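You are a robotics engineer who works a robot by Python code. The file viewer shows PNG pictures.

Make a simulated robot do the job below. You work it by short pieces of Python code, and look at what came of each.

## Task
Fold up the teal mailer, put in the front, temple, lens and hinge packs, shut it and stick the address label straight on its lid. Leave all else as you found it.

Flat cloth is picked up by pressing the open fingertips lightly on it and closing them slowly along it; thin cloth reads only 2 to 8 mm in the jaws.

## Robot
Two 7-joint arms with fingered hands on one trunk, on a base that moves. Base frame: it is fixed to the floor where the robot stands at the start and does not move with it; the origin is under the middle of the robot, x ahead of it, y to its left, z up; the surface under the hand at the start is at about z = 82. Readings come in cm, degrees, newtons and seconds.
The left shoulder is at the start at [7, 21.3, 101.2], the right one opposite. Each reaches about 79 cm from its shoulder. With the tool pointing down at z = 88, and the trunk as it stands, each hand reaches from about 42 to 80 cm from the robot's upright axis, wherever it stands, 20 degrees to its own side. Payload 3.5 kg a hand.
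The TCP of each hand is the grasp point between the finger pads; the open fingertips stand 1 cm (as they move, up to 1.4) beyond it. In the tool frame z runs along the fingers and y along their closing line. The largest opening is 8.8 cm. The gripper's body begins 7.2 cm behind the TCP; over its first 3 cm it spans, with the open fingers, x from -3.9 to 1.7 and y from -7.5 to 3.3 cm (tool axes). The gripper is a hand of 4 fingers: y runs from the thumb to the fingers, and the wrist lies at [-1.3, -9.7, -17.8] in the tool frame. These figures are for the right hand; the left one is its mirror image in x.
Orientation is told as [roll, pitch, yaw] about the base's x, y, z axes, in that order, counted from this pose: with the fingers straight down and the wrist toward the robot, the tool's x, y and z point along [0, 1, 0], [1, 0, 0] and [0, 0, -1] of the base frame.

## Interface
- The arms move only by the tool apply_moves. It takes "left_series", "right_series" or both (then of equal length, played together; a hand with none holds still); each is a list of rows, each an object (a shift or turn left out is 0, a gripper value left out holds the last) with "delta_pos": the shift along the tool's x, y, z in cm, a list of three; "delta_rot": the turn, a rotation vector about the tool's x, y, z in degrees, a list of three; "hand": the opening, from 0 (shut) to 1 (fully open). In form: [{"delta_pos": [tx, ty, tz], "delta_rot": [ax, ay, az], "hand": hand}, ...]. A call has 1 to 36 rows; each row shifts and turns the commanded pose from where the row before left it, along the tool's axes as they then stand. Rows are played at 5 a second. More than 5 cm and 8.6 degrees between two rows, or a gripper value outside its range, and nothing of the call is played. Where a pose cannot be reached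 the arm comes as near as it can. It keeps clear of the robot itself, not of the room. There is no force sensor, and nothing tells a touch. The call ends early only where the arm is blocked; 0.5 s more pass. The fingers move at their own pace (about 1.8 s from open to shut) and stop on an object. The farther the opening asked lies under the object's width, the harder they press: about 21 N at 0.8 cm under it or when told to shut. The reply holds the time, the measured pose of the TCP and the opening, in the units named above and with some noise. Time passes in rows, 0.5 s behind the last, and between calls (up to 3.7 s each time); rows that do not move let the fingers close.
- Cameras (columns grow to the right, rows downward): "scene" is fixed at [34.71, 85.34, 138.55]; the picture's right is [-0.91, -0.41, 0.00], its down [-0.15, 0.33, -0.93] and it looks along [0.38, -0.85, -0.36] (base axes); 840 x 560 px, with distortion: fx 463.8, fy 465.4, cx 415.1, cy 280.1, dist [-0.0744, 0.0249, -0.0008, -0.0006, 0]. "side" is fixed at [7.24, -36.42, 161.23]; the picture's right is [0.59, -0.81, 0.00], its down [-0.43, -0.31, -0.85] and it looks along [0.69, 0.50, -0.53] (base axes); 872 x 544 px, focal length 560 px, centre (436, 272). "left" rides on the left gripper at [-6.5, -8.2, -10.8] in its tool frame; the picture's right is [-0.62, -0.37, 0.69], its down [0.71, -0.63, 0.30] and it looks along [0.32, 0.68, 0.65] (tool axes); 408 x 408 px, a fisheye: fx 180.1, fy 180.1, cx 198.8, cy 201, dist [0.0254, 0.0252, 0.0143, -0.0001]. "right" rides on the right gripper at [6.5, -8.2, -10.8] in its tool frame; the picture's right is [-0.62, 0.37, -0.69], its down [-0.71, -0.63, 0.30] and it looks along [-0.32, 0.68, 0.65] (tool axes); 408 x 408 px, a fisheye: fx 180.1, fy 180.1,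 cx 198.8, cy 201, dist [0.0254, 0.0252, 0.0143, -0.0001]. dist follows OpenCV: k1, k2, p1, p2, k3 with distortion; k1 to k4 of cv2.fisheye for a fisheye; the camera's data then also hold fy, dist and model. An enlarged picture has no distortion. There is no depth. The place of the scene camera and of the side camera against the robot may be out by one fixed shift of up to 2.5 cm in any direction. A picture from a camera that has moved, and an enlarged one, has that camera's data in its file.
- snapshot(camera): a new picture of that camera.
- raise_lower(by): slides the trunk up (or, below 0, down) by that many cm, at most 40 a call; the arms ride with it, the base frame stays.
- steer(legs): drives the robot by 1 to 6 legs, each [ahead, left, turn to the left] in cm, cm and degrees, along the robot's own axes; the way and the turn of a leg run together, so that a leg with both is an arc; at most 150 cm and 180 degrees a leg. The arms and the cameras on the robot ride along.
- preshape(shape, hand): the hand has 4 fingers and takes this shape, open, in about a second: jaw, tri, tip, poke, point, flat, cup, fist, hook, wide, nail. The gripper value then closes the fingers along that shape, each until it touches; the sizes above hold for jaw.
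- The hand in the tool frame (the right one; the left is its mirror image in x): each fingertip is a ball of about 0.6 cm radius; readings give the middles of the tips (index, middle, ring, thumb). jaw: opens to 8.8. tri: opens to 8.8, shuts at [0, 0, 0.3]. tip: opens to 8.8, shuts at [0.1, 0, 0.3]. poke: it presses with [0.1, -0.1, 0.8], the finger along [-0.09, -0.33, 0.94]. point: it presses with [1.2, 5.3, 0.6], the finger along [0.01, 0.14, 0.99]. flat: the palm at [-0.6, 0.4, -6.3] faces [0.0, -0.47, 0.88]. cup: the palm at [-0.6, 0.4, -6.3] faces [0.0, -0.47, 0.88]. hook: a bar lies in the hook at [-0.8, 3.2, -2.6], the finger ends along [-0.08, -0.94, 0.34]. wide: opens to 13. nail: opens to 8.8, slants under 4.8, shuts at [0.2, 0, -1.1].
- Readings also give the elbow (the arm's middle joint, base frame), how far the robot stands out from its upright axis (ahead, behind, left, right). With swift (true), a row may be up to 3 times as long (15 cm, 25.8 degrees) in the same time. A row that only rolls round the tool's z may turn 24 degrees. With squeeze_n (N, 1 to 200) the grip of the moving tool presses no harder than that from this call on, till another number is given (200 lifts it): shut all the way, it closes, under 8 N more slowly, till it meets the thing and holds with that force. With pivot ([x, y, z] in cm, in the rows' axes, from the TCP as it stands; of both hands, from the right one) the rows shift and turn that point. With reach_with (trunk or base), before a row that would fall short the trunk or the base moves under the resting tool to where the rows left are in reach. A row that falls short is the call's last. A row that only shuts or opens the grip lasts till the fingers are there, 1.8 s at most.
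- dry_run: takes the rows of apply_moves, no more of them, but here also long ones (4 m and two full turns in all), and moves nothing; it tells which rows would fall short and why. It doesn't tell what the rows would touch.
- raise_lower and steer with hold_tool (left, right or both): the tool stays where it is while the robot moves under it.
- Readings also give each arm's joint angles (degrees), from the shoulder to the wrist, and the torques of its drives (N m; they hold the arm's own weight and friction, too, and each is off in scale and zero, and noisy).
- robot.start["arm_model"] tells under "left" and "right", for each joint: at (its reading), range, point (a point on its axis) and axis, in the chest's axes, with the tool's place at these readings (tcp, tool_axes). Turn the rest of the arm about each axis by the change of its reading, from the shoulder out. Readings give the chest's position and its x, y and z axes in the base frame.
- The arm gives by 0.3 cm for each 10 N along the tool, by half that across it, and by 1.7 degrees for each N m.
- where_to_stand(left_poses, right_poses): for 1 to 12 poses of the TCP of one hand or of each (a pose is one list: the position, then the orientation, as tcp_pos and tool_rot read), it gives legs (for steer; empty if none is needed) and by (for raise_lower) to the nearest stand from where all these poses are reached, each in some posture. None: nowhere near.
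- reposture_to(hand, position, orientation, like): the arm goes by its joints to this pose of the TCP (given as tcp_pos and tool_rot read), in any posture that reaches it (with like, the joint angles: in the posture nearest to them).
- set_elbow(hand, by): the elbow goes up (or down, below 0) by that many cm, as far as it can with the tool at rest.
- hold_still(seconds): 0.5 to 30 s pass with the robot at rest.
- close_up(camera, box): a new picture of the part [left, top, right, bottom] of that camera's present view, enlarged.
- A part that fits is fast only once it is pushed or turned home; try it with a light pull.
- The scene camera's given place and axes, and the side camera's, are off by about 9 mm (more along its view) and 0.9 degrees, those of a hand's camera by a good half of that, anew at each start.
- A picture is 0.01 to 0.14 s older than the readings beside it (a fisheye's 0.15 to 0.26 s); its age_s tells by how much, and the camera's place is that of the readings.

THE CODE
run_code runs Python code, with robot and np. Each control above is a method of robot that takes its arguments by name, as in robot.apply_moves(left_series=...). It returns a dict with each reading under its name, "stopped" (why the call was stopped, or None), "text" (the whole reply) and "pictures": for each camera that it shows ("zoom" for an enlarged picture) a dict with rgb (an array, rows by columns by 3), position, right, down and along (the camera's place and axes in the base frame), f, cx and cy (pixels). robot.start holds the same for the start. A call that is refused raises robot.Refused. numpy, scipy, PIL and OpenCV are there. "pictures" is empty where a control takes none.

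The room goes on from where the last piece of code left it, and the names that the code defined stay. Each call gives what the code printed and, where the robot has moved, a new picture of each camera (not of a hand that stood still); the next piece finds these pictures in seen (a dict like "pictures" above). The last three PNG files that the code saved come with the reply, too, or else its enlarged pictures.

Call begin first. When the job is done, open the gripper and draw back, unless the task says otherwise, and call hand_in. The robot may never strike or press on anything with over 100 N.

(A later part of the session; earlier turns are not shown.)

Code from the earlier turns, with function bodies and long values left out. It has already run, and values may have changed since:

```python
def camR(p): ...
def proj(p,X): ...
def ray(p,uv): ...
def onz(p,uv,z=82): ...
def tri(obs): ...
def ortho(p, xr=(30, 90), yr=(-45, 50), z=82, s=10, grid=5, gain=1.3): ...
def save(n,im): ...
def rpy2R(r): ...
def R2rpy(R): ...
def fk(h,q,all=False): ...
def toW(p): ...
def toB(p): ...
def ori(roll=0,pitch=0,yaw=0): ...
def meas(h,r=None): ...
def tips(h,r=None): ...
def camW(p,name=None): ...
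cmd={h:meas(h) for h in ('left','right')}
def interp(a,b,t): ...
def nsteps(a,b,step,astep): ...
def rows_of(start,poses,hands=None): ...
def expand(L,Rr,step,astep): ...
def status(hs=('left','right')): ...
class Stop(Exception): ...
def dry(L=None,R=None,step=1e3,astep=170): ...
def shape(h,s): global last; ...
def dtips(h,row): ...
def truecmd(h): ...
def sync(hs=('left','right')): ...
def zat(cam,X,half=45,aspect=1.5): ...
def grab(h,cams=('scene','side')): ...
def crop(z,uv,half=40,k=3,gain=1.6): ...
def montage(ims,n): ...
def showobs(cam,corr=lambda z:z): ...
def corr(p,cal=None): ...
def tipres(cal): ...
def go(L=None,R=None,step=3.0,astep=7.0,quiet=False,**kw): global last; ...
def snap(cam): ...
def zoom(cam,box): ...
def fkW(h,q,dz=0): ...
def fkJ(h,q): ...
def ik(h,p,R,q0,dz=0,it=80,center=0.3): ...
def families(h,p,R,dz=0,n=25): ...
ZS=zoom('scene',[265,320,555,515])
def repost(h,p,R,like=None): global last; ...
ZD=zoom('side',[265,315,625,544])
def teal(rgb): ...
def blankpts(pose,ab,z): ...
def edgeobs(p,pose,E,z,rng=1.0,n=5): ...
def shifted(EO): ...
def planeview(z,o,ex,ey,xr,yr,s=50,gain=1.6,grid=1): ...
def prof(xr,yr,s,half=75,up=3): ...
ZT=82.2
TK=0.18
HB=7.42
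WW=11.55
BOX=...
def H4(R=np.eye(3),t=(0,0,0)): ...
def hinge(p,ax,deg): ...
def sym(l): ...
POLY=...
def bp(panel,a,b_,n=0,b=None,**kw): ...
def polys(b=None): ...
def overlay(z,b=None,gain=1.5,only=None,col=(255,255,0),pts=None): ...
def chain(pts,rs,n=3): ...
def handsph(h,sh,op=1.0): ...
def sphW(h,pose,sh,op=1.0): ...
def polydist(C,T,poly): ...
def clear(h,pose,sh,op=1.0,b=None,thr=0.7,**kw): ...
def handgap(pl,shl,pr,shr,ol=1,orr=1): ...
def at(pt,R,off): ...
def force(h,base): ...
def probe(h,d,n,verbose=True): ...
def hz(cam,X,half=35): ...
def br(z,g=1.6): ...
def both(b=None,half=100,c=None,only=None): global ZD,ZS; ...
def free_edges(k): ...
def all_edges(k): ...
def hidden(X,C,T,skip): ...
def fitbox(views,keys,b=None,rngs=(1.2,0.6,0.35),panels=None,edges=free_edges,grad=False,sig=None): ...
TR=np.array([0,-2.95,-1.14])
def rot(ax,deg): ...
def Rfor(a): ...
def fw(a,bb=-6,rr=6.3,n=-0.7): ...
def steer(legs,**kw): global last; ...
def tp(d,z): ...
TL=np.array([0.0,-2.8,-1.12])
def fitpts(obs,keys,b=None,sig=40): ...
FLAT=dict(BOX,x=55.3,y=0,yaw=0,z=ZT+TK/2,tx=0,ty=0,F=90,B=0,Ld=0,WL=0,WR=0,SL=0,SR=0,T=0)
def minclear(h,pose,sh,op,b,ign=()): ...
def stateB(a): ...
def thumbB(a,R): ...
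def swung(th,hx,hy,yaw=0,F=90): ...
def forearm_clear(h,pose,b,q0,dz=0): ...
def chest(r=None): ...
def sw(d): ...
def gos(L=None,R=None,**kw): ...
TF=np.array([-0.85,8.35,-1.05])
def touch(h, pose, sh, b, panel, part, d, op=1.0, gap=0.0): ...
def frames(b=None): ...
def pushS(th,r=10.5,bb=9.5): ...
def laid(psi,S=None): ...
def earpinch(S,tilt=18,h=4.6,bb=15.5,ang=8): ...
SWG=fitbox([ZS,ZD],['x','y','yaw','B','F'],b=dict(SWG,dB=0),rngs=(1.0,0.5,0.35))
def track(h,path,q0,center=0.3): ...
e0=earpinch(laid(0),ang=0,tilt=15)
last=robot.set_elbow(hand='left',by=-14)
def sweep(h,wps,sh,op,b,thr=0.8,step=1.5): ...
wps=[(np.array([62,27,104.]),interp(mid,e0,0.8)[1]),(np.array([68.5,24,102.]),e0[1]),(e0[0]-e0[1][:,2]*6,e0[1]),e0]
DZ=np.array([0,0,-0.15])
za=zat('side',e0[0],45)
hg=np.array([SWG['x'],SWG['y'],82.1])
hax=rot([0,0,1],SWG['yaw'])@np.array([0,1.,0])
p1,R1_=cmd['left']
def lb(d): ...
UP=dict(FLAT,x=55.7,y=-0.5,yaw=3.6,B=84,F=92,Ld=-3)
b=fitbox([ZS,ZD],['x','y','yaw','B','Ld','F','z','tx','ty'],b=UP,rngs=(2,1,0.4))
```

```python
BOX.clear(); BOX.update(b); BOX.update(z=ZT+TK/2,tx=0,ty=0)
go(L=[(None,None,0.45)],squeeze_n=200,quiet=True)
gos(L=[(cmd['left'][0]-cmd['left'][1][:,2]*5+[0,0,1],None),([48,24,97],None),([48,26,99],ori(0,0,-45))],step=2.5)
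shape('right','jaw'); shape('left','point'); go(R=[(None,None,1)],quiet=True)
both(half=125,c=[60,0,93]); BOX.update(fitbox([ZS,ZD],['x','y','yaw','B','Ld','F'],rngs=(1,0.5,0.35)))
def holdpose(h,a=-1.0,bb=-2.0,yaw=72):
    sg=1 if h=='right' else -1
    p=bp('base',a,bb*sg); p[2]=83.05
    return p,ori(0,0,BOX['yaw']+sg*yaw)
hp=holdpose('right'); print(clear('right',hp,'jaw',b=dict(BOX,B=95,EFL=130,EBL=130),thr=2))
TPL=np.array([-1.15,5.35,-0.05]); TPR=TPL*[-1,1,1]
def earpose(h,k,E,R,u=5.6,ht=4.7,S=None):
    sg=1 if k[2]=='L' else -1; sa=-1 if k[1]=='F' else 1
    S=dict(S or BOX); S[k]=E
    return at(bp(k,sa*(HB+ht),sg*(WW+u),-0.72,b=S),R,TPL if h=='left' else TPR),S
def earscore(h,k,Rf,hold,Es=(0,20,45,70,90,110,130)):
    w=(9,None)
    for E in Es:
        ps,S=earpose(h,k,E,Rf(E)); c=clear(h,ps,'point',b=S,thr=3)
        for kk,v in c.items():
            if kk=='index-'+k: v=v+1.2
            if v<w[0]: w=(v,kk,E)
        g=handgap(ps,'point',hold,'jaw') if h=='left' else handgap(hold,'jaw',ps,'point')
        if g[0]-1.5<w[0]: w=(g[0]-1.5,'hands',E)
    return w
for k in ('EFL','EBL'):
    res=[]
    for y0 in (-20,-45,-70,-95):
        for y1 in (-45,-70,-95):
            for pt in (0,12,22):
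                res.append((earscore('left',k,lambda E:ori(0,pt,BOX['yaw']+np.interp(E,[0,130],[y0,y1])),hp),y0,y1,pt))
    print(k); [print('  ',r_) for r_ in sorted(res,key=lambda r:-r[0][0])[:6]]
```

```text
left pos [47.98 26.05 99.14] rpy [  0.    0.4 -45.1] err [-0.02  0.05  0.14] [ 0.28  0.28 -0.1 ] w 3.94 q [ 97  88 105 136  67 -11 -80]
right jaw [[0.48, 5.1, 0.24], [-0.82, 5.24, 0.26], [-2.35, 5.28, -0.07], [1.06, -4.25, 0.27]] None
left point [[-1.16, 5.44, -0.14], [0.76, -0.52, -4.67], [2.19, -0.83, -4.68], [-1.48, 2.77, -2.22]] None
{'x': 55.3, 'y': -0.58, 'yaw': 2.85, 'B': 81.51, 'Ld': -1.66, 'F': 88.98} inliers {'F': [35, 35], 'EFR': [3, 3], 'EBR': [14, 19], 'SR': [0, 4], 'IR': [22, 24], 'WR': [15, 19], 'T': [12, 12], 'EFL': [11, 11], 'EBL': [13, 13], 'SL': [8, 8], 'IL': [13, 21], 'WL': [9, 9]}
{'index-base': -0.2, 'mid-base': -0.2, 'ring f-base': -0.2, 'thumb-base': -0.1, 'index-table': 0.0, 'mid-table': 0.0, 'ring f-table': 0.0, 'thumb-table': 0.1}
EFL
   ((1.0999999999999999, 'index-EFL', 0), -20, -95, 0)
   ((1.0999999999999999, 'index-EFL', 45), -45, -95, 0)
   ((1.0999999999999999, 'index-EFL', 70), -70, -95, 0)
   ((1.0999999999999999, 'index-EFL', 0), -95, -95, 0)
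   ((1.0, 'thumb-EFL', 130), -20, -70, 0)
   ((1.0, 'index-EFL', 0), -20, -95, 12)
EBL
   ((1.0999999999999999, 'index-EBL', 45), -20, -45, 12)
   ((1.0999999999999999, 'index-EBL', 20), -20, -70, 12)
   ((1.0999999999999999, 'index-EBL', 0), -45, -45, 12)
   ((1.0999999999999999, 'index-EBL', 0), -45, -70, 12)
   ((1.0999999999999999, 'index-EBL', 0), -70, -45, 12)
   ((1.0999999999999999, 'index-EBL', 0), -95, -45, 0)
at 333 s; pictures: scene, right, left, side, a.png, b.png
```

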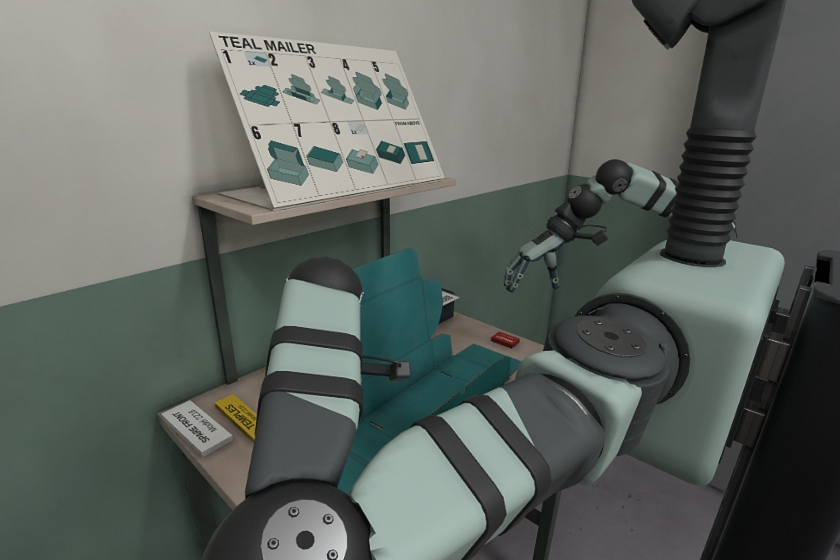

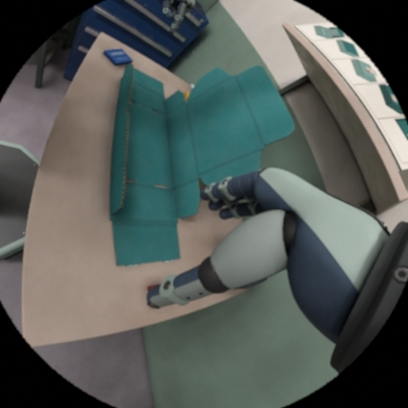

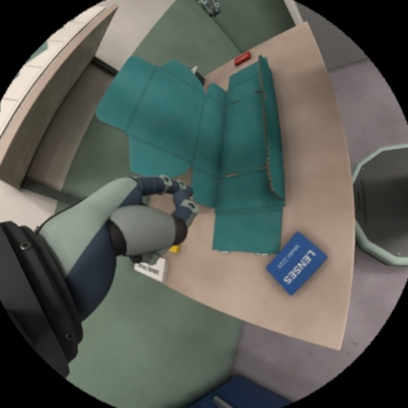

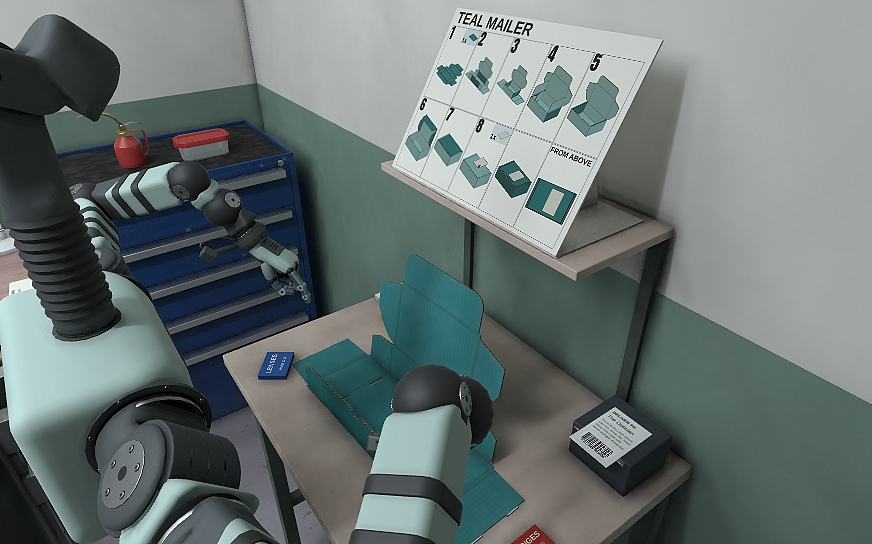

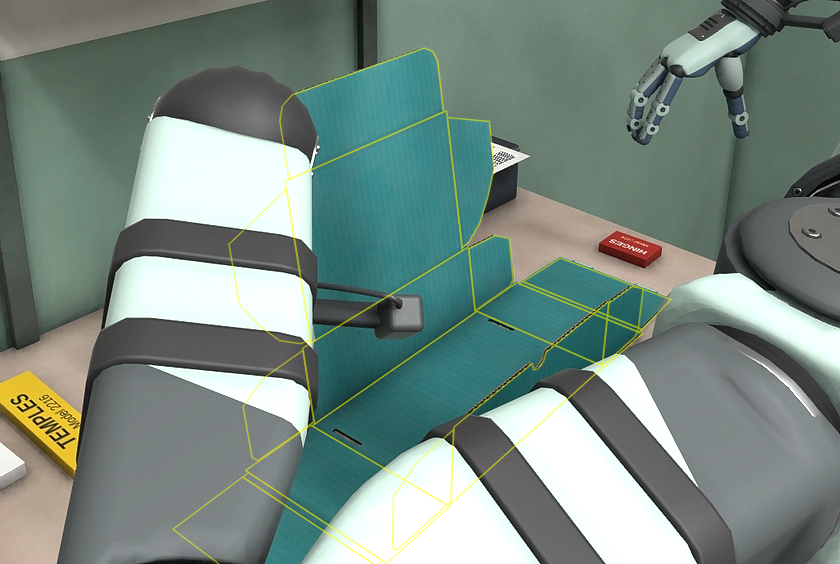

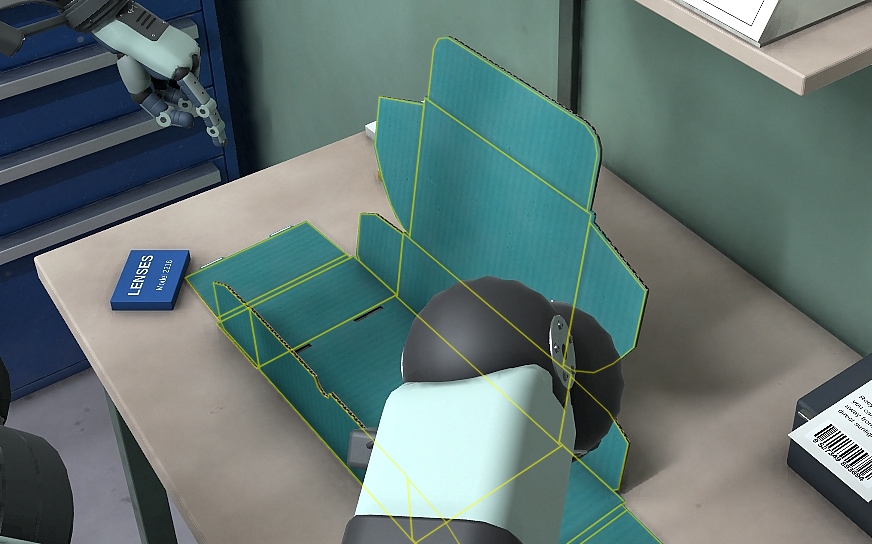

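```python
steer([[-8,0,0]])
def hold(h,hp,depth=0.75,via=None):
    K=h[0].upper()
    gos(**{K:(via or [])+[(hp[0]+[0,0,10],hp[1]),(hp[0]+[0,0,1.0],hp[1])]},step=3,quiet=True)
    base=np.array(last[h+'_joint torques'])
    go(**{K:[(hp[0]-[0,0,depth],hp[1])]},step=0.5); print('press',force(h,base),tips(h)[:,2])
hold('right',hp)
def Rf(E): return ori(0,3,BOX['yaw']+np.interp(E,[0,130],[-50,-90]))
def ep(E): return earpose('left','EFL',E,Rf(E))[0]
p=ep(-12); wps=[(p[0]+[0,0,6],p[1]),p]+[ep(E) for E in np.arange(0,129,8)]
gos(L=wps[:2],step=2.5); gos(L=wps[2:],step=1.0)
both(half=100,b=dict(BOX,EFL=128),c=[55,5,88]); zl=hz('left',bp('EFL',-11,14,b=dict(BOX,EFL=128)),90); save('c.png',overlay(zl,dict(BOX,EFL=128)))
```

```text
None [13.38, 31.2, -17.8] [  3.43  -0.17 114.97]
left pos [39.88 26.08 99.09] rpy [ -0.1   0.2 -44.8] err [-0.03 -0.05 -0.03] [-0.    0.04  0.1 ] w 8.06 q [ 97  88 105 136  67 -12 -80]
right pos [ 40.66 -25.87 101.88] rpy [ 0.   0.1 50.4] err [ 0.02  0.06 -0.11] [-0.06 -0.05  0.03] w 8.75 q [131  84  74 132  67 -19 -83]
right pos [54.55 -2.45 83.18] rpy [-0.3 -1.3 74.9] err [0.15 0.18 0.88] [ 1.18 -0.63  0.05] w 8.66 q [ 93  27  64  88  27 -11 -99]
press [-2.93 -2.99 16.23] [83.06 83.18 83.36 82.94]
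left pos [42.17 20.77 86.9 ] rpy [ -0.2   2.9 -46.9] err [-0.14  0.26 -0.29] [-0.21  0.08  0.26] w 8.06 q [ 83  74  89 131  51  11 -86]
left pos [52.99 13.53 87.38] rpy [  0.    2.9 -87.2] err [-0.06  0.18  0.07] [-0.1  -0.01 -0.67] w 0.0 q [  86   42   88   87   59  -20 -127]
at 348 s; pictures: scene, right, left, side, a.png, b.png, c.png
```

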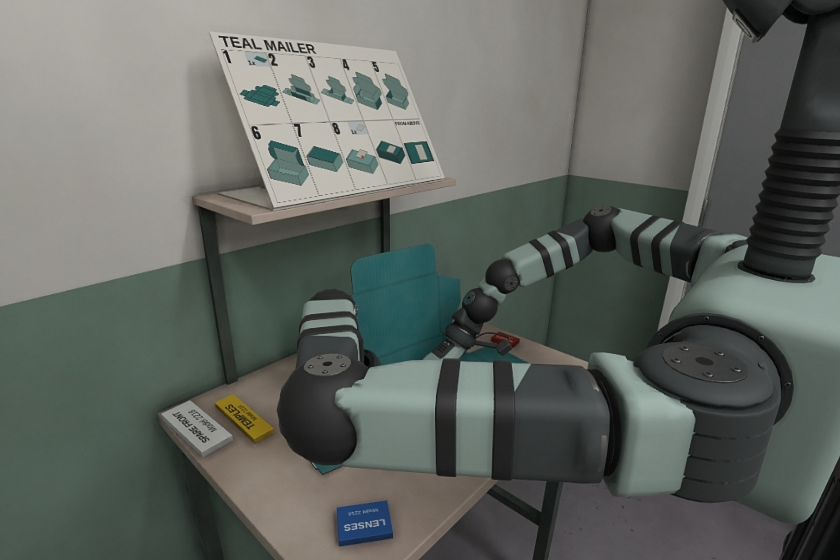

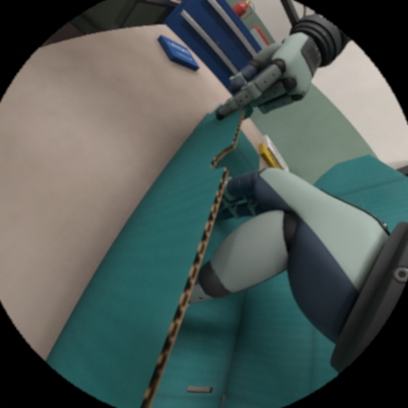

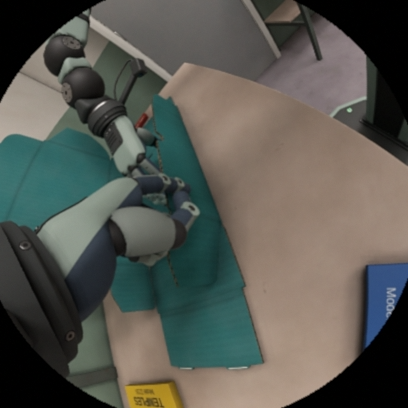

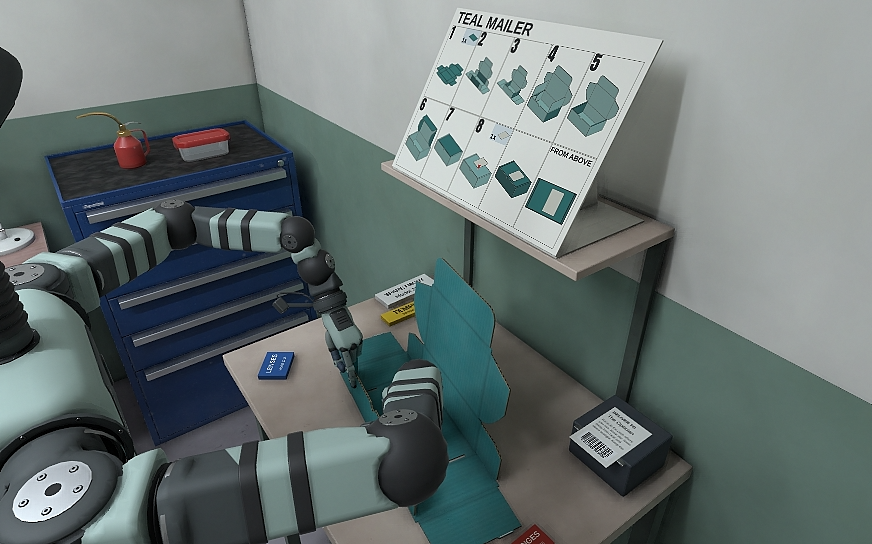

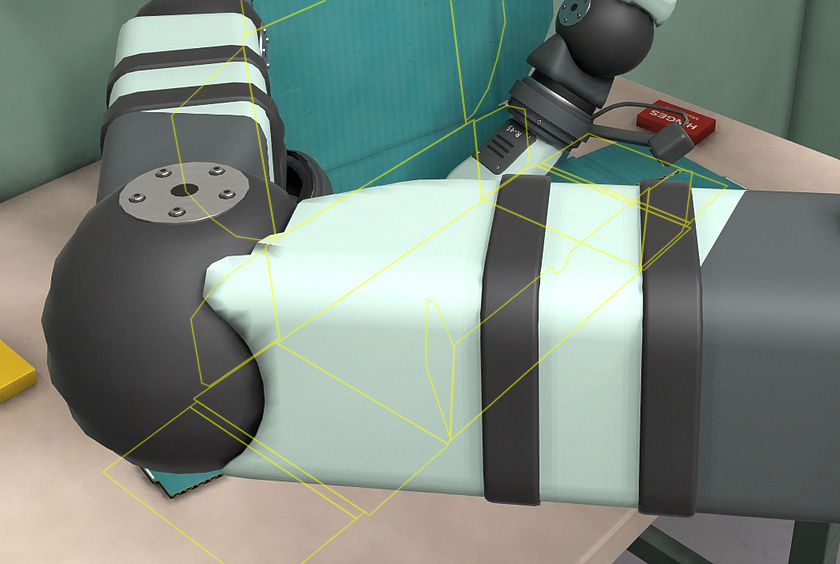

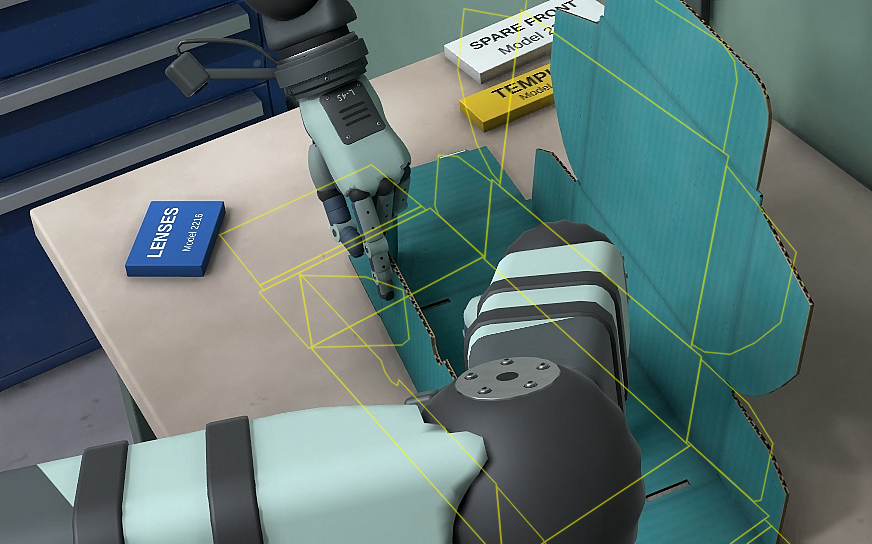

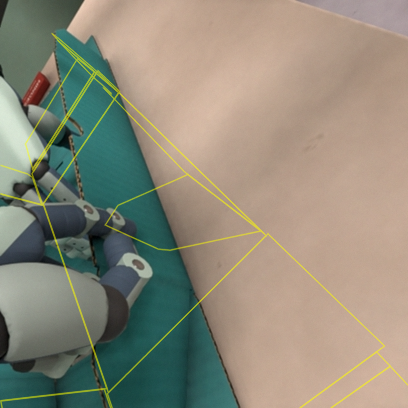

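```python
go(L=[(cmd['left'][0]+[-3,0,0],None),(cmd['left'][0]+[-4,3,8],None),([46,24,104],ori(0,0,-50))],step=2)
last=robot.set_elbow(hand='left',by=14); sync(['left']); print(toW(last['left_elbow']))
both(half=125,c=[58,0,90]); zl=snap('left')
best=None
for yw in (-14,-20,-26):
    b=fitbox([ZS,ZD],['x','y','yaw','B','Ld','F'],b=dict(BOX,yaw=yw,x=56,y=-1),rngs=(2.5,1.5,0.8,0.4))
save('a.png',overlay(ZS,b)); save('b.png',overlay(ZD,b)); status(['right']); print(tips('right'))
```

```text
left pos [ 45.98  23.75 104.01] rpy [  0.1   0.1 -49.8] err [-0.02 -0.25  0.01] [ 0.14 -0.01  0.2 ] w 0.0 q [105  72 103 120  73 -16 -83]
[ 16.37  44.67 132.14]
{'x': 58.02, 'y': -2.48, 'yaw': -10.38, 'B': 85.32, 'Ld': -2.14, 'F': 91.74} inliers {'F': [21, 21], 'EFL': [15, 18], 'EBL': [25, 25], 'SL': [10, 19], 'IL': [22, 49], 'WL': [20, 20], 'T': [29, 29], 'EBR': [12, 13], 'SR': [1, 1], 'IR': [2, 2], 'WR': [21, 22]}
{'x': 58.02, 'y': -2.47, 'yaw': -10.39, 'B': 85.29, 'Ld': -2.1, 'F': 91.72} inliers {'F': [21, 21], 'EFL': [15, 18], 'EBL': [24, 24], 'SL': [10, 19], 'IL': [22, 50], 'WL': [20, 20], 'T': [29, 29], 'EBR': [12, 13], 'SR': [1, 1], 'IR': [2, 2], 'WR': [21, 22]}
{'x': 58.1, 'y': -2.49, 'yaw': -10.35, 'B': 86.01, 'Ld': -2.84, 'F': 73.71} inliers {'EFL': [7, 15], 'EBL': [23, 25], 'SL': [9, 10], 'IL': [23, 47], 'WL': [19, 20], 'F': [14, 14], 'T': [28, 28], 'EBR': [10, 13], 'SR': [0, 1], 'IR': [0, 2], 'WR': [21, 22]}
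right pos [54.95 -2.49 83.06] rpy [-0.6 -1.3 74.5] err [0.55 0.14 0.76] [ 1.1  -0.92 -0.36] w 7.94 q [ 92  27  65  88  29 -10 -99]
[[55.83  2.42 82.94]
 [57.17  2.13 82.85]
 [58.57  1.74 83.07]
 [53.52 -7.09 82.87]]
at 356 s; pictures: scene, left, side, a.png, b.png
```

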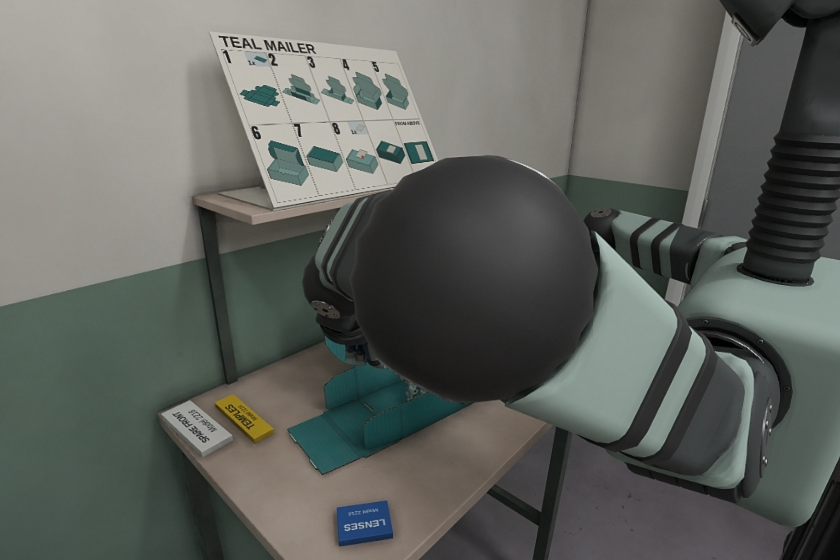

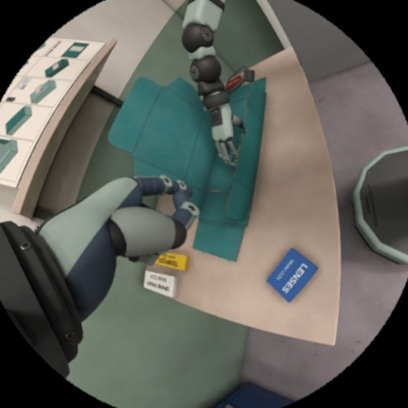

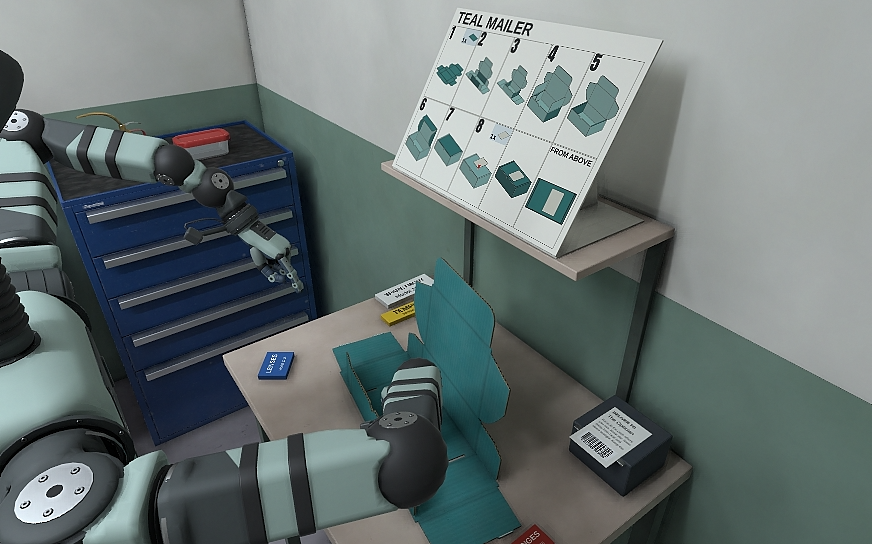

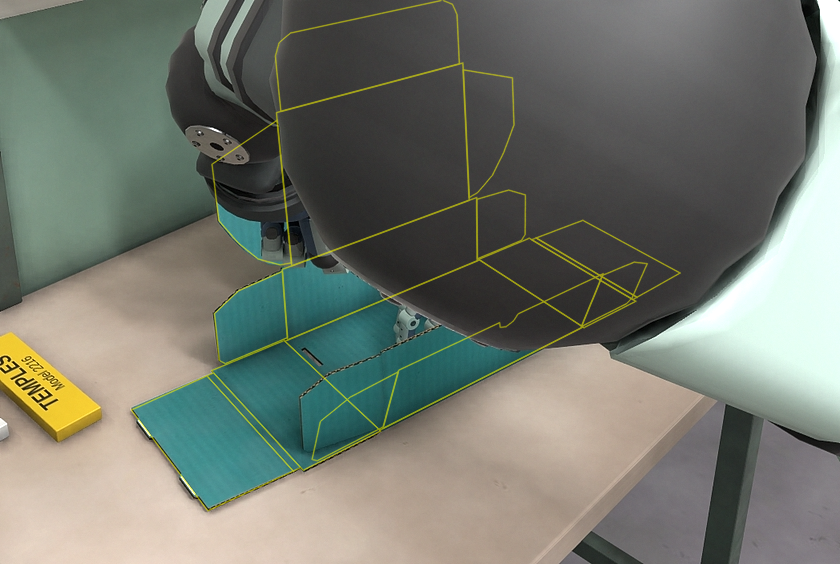

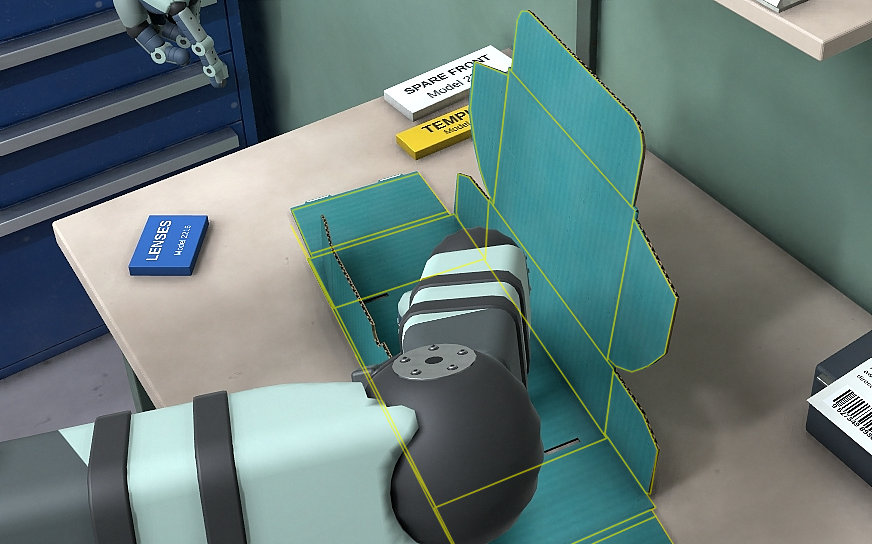

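```python
b=fitbox([ZS,ZD],['x','y','yaw','B','Ld','F','EFL','EBL','SL'],b=dict(BOX,yaw=-10.4,x=58,y=-2.5,B=85,F=91.7,EFL=4),rngs=(0.8,0.4)); BOX.update(b)
c=bp('EFL',-8.5,15)
z=zat('scene',c,30); save('a.png',br(z,2.2)); save('b.png',overlay(z,gain=2.2)); save('c.png',br(hz('left',c,34),2.2))
```

```text
{'x': 58.03, 'y': -2.53, 'yaw': -10.38, 'B': 85.4, 'Ld': -2.18, 'F': 91.61, 'EFL': -0.79, 'EBL': 0.29, 'SL': 0.8} inliers {'F': [20, 20], 'EFL': [14, 17], 'EBL': [26, 26], 'SL': [17, 18], 'IL': [31, 47], 'WL': [20, 20], 'T': [30, 30], 'EBR': [9, 13], 'SR': [1, 1], 'IR': [2, 2], 'WR': [21, 22]}
at 359 s; pictures: a.png, b.png, c.png
```

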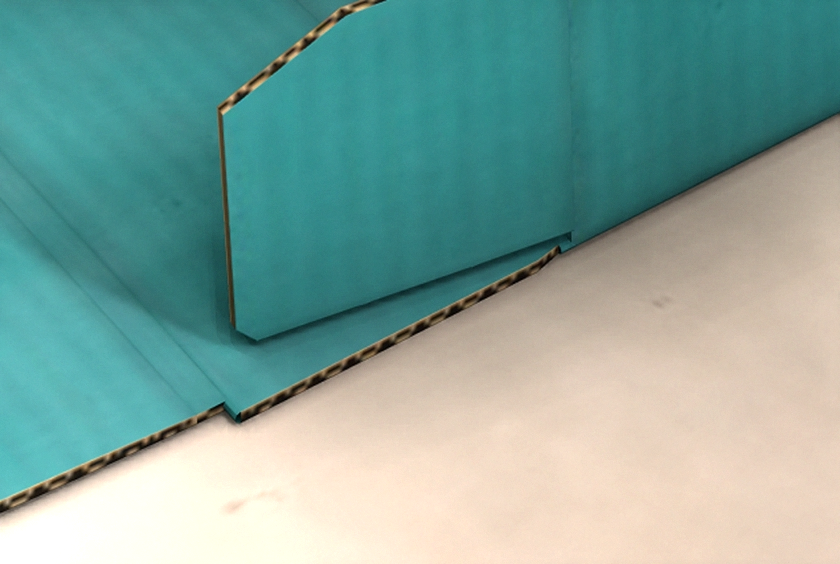

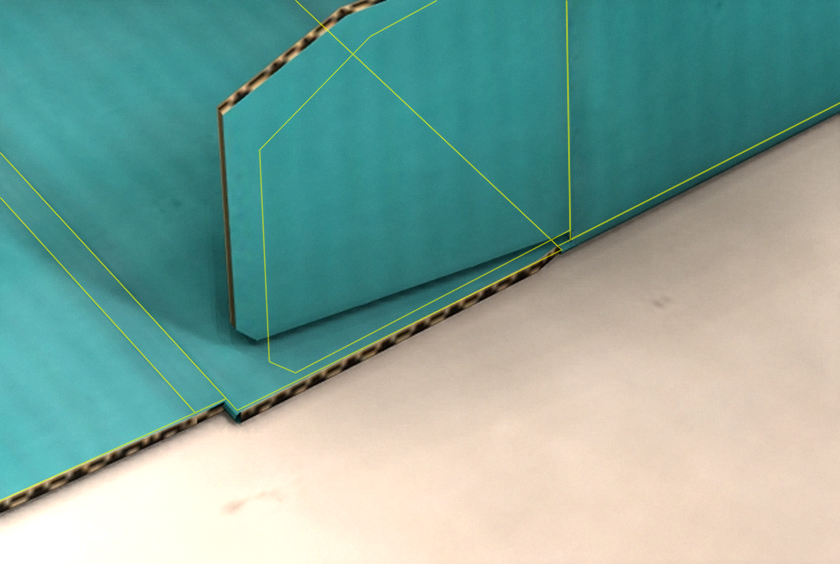

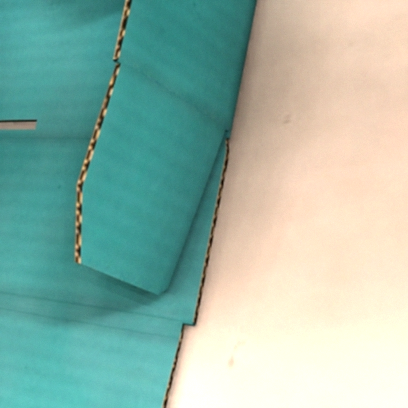

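```python
import inspect
status()
print(BOX)
```

```text
left pos [ 46.    23.7  103.98] rpy [  0.1   0.1 -49.8] err [-0.04 -0.26 -0.03] [ 0.14 -0.01  0.2 ] w 0.0 q [168  54  15 123  28 -24 -73]
right pos [54.95 -2.49 83.06] rpy [-0.6 -1.3 74.5] err [0.55 0.14 0.76] [ 1.1  -0.92 -0.36] w 7.94 q [ 92  27  65  88  29 -10 -99]
{'x': 58.02973438401939, 'y': -2.526515373101224, 'yaw': -10.379854155515261, 'z': 82.29, 'tx': 0, 'ty': 0, 'F': 91.613308283558, 'B': 85.39938760826271, 'Ld': -2.1752058190944417, 'T': 0, 'WL': 0, 'WR': 0, 'EFL': -0.7936348092472338, 'EFR': 0.0, 'EBL': 0.28759308406765016, 'EBR': 0, 'SL': 0.7976036307941036, 'SR': 0, 'UL': 0, 'UR': 0, 'IL': 0, 'IR': 0}
at 359 s; pictures: none, as the robot has not moved
```

```python
both(half=150)
s=snap('side'); save('c.png',s['rgb'])
print(TPL,TPR,TL,TR,TF)
```

```text
[-1.15  5.35 -0.05] [ 1.15  5.35 -0.05] [ 0.   -2.8  -1.12] [ 0.   -2.95 -1.14] [-0.85  8.35 -1.05]
at 363 s; pictures: a.png, b.png, c.png
```

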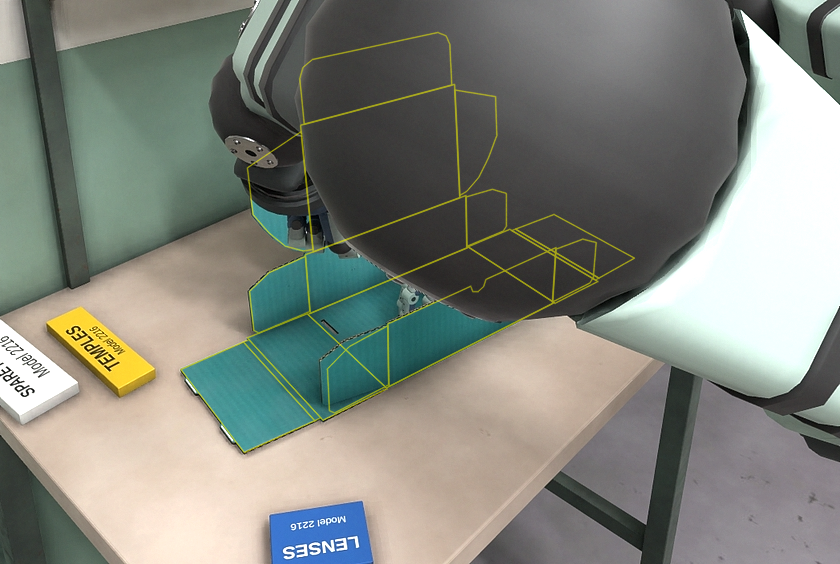

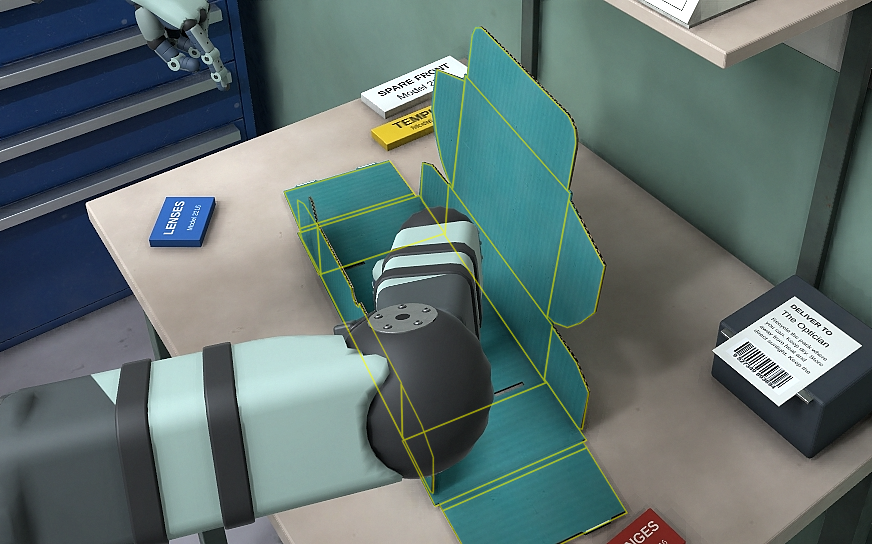

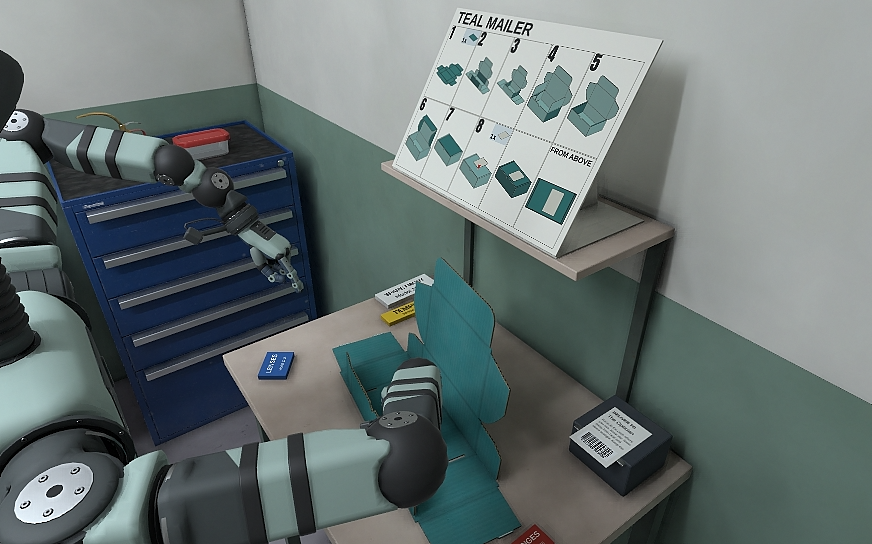

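```python
for k,v in POLY.items(): print(k,np.round(np.array(v),2).tolist())
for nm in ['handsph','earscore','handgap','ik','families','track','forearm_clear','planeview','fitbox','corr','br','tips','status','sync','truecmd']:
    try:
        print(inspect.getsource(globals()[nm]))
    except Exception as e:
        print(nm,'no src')
```

```text
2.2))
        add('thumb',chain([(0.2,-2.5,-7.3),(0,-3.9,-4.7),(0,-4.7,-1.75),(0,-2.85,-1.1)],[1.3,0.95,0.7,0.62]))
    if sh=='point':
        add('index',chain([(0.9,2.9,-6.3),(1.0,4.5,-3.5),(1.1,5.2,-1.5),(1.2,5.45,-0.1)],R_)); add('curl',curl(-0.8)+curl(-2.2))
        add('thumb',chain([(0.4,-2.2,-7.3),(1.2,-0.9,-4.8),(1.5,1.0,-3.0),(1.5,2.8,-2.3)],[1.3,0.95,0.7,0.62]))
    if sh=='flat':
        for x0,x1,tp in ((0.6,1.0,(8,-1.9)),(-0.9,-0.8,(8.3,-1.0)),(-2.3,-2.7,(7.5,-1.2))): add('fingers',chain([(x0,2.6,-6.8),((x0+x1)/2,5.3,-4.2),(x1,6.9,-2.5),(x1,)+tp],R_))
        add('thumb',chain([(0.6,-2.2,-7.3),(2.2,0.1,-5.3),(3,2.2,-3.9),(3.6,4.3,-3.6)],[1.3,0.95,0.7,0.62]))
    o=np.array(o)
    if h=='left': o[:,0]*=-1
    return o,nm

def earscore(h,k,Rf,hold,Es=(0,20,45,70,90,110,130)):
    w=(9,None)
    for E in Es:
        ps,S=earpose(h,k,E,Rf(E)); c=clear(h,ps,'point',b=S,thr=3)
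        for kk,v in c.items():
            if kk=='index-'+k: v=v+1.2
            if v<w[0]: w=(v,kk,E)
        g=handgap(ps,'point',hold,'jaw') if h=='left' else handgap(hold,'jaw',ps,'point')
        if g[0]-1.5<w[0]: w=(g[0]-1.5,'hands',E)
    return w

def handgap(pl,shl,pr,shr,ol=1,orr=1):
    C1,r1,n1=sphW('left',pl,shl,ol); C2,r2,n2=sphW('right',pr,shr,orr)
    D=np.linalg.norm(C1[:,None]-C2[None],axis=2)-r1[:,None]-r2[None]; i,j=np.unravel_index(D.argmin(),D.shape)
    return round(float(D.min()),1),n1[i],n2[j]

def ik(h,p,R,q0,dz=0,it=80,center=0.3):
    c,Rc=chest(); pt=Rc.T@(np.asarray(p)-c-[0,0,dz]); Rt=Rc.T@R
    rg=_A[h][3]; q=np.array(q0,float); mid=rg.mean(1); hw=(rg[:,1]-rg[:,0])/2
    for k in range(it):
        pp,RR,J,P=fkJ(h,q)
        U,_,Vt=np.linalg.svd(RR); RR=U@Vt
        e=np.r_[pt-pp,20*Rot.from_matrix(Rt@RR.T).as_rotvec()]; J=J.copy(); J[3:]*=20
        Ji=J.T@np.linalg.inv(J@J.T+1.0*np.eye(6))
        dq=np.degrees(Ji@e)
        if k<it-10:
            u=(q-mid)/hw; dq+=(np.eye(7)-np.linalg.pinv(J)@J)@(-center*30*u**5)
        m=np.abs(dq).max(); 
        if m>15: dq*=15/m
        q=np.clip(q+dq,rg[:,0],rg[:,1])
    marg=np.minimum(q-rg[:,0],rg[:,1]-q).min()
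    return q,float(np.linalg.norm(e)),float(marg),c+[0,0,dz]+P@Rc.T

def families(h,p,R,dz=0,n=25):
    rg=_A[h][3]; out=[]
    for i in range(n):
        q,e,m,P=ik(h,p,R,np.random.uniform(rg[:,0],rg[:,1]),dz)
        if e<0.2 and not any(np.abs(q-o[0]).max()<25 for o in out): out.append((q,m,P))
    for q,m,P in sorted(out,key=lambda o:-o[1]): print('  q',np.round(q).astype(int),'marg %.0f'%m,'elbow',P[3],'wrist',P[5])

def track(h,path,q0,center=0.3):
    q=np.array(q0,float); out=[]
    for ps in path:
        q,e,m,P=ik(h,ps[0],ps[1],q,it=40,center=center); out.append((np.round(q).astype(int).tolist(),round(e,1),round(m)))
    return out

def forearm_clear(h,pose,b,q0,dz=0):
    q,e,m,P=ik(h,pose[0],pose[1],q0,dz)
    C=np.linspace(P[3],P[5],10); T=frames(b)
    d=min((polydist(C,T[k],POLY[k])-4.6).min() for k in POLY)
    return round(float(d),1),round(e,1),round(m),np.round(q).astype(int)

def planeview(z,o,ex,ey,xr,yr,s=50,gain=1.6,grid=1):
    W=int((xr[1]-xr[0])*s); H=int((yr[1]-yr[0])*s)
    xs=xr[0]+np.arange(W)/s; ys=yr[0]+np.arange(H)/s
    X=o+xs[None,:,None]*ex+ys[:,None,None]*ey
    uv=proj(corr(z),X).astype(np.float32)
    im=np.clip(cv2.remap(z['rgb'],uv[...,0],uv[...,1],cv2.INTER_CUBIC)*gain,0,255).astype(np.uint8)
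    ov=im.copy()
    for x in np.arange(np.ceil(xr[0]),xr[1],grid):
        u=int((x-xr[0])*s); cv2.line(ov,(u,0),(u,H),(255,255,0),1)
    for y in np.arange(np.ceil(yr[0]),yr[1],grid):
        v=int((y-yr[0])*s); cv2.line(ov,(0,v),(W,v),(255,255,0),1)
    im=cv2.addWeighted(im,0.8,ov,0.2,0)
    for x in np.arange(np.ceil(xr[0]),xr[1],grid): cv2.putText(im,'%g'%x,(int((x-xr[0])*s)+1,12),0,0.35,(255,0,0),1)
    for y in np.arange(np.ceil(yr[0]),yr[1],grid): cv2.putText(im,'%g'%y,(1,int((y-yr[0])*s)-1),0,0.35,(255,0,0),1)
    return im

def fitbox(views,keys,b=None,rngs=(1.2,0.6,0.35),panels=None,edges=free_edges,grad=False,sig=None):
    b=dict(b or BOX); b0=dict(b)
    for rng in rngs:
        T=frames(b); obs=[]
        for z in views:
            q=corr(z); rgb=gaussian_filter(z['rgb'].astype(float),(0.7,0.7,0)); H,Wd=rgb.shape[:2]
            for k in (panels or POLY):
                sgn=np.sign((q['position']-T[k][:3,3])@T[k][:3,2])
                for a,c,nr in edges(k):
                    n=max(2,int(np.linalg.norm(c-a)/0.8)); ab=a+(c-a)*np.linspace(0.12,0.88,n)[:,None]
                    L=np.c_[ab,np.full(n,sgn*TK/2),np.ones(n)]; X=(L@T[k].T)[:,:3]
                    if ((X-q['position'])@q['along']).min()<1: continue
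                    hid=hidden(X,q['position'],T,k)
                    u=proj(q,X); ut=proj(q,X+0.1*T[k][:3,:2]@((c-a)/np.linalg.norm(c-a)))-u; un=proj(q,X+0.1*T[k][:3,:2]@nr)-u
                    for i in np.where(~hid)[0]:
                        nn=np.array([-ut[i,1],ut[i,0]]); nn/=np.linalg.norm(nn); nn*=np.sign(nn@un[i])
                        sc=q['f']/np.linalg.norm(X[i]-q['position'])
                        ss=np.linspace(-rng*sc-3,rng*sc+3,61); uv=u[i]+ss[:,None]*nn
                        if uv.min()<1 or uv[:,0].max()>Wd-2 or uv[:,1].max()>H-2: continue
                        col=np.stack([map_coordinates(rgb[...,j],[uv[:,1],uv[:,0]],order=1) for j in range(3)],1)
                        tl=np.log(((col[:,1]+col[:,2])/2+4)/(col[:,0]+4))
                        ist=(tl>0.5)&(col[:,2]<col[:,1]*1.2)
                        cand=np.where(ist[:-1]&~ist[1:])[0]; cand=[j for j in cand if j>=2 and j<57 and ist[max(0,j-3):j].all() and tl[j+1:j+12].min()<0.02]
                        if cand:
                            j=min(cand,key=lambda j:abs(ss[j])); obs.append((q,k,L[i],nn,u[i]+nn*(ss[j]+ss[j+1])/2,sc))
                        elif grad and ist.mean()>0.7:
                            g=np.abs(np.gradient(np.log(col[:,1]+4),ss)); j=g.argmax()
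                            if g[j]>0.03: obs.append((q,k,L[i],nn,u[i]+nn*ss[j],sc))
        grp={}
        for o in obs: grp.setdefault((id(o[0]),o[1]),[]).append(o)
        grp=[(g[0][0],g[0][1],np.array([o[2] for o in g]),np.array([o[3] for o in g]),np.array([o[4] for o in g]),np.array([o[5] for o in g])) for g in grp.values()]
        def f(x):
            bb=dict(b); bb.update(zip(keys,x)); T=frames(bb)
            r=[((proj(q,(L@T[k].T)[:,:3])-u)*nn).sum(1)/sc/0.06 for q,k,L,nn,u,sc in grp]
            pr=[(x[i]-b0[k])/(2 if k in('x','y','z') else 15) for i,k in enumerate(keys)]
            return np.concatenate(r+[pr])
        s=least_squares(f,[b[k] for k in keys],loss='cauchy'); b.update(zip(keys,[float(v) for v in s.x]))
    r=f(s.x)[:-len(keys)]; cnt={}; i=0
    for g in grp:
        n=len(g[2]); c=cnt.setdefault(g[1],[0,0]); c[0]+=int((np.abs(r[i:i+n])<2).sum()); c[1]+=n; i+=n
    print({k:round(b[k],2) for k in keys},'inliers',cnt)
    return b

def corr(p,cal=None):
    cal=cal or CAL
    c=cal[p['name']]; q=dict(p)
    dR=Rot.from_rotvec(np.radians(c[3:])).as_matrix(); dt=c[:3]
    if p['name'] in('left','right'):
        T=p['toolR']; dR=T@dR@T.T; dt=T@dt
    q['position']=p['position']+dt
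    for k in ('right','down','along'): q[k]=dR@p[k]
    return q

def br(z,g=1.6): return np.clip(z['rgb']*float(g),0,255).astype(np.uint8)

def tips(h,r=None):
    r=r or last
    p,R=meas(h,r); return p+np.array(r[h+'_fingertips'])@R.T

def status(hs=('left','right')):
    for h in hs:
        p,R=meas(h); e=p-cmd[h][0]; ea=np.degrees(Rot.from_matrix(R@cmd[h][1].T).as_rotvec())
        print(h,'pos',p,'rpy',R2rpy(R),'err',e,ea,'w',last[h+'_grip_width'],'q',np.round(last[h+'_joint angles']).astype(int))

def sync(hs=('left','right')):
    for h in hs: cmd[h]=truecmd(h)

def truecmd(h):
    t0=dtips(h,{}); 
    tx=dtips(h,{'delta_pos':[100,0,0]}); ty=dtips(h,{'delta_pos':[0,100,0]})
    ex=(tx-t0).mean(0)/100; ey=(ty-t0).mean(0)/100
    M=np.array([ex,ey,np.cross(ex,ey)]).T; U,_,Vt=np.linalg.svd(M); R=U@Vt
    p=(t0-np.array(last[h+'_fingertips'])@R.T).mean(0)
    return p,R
at 363 s; pictures: none, as the robot has not moved
```

```python
for k,v in POLY.items(): print(k,np.round(np.array(v),2).tolist())
z=zat('scene',bp('EFL',-HB-3,WW+3),40); save('a.png',br(z,1.8))
```

```text
base [[-7.42, 11.85], [7.42, 11.85], [7.42, -11.85], [-7.42, -11.85]]
F [[-13.65, 0.0], [-13.95, 0.75], [-14.7, 1.05], [-14.7, 11.55], [-7.42, 11.55], [-7.42, -11.55], [-14.7, -11.55], [-14.7, -1.05], [-13.95, -0.75], [-13.65, -0.0]]
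B [[7.42, 11.55], [14.7, 11.55], [14.7, -11.55], [7.42, -11.55]]
Ld [[14.7, 10.55], [29.25, 10.55], [29.25, -10.55], [14.7, -10.55]]
T [[29.25, 10.1], [34.2, 10.1], [35.3, 9.6], [35.9, 8.4], [35.9, -8.4], [35.3, -9.6], [34.2, -10.1], [29.25, -10.1]]
EFL [[-14.5, 11.55], [-14.2, 16.0], [-12.9, 18.45], [-8.2, 18.45], [-7.65, 17.9], [-7.65, 11.55]]
EBL [[14.5, 11.55], [14.2, 16.0], [12.9, 18.45], [8.2, 18.45], [7.65, 17.9], [7.65, 11.55]]
SL [[-7.55, 11.85], [-7.55, 19.2], [7.55, 19.2], [7.55, 11.85]]
UL [[-7.17, 19.2], [-7.15, 19.85], [7.15, 19.85], [7.17, 19.2]]
IL [[-7.15, 19.85], [-6.85, 26.9], [6.85, 26.9], [7.15, 19.85]]
WL [[15.0, 10.55], [15.2, 11.7], [16.5, 13.8], [18.6, 15.5], [21.2, 17.05], [26.3, 17.05], [28.55, 10.55]]
EFR [[-14.5, -11.55], [-14.2, -16.0], [-12.9, -18.45], [-8.2, -18.45], [-7.65, -17.9], [-7.65, -11.55]]
EBR [[14.5, -11.55], [14.2, -16.0], [12.9, -18.45], [8.2, -18.45], [7.65, -17.9], [7.65, -11.55]]
SR [[-7.55, -11.85], [-7.55, -19.2], [7.55, -19.2], [7.55, -11.85]]
UR [[-7.17, -19.2], [-7.15, -19.85], [7.15, -19.85], [7.17, -19.2]]
IR [[-7.15, -19.85], [-6.85, -26.9], [6.85, -26.9], [7.15, -19.85]]
WR [[15.0, -10.55], [15.2, -11.7], [16.5, -13.8], [18.6, -15.5], [21.2, -17.05], [26.3, -17.05], [28.55, -10.55]]
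at 365 s; pictures: a.png
```

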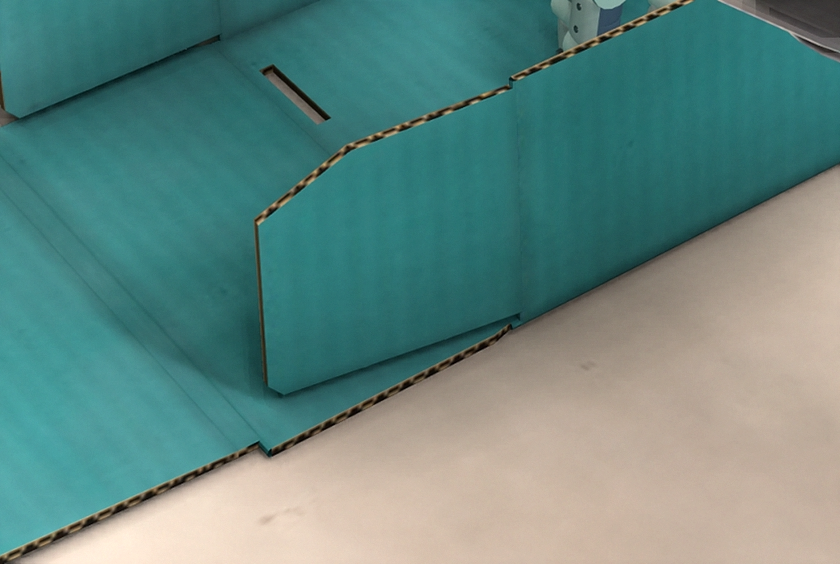

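```python
BOX['EFL']=10; BOX['SL']=0; BOX['EBL']=0
hp=cmd['right']; hp=(meas('right')[0],hp[1])
def rep(h,k,E,R,u,ht,hp,hsh='jaw'):
    ps,S=earpose(h,k,E,R,u,ht); c=clear(h,ps,'point',b=S,thr=1.3)
    g=handgap(ps,'point',hp,hsh) if h=='left' else handgap(hp,hsh,ps,'point')
    return ps,c,g
for E,yw,ht in [(-5,-25,1.6),(10,-25,1.6),(30,-35,1.6),(55,-50,1.8),(80,-65,3.5),(100,-75,4.7),(115,-80,4.7),(130,-85,4.7)]:
    for pitch in (0,):
        R=ori(0,pitch,BOX['yaw']+yw); ps,c,g=rep('left','EFL',E,R,5.4,ht,hp)
        q,e,m,P=ik('left',ps[0],ps[1],last['left_joint angles'])
        print(E,yw,ht,ps[0],c,g,np.round(q).astype(int),round(e,1),round(m))
```

```text
-5 -25 1.6 [48.95 19.64 83.87] {'index-EFL': -0.1, 'index-SL': 1.2, 'index-table': 1.2} (12.2, 'index', 'index') [118  50  30 119  14  15 -71] 0.0 25
10 -25 1.6 [50.37 19.51 83.83] {'index-EFL': -0.1, 'index-SL': 0.9, 'index-table': 1.1} (11.8, 'index', 'index') [117  47  30 116  13  13 -70] 0.0 28
30 -35 1.6 [52.87 19.36 83.78] {'index-EFL': -0.1, 'index-SL': 0.9, 'index-table': 1.1} (10.9, 'index', 'index') [116  43  29 107   9   1 -78] 0.0 37
55 -50 1.8 [55.83 18.29 83.93] {'index-EFL': -0.1, 'index-SL': 1.0, 'index-table': 1.2} (9.4, 'index', 'index') [113  36  27  93   2 -16 -85] 0.0 51
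80 -65 3.5 [58.07 16.31 85.59] {'index-EFL': -0.1} (7.5, 'index', 'index') [111  28  27  81  -3 -33 -90] 0.0 51
100 -75 4.7 [58.97 14.37 86.78] {'index-EFL': -0.1} (5.9, 'index', 'index') [110  23  26  74  -6 -43 -92] 0.0 46
115 -80 4.7 [58.95 12.95 86.79] {'index-EFL': -0.1} (4.5, 'index', 'index') [109  20  26  71  -8 -46 -93] 0.0 43
130 -85 4.7 [58.59 11.67 86.81] {'index-EFL': -0.1} (3.1, 'index', 'index') [108  18  26  69  -9 -49 -95] 0.0 41
at 365 s; pictures: none, as the robot has not moved
```

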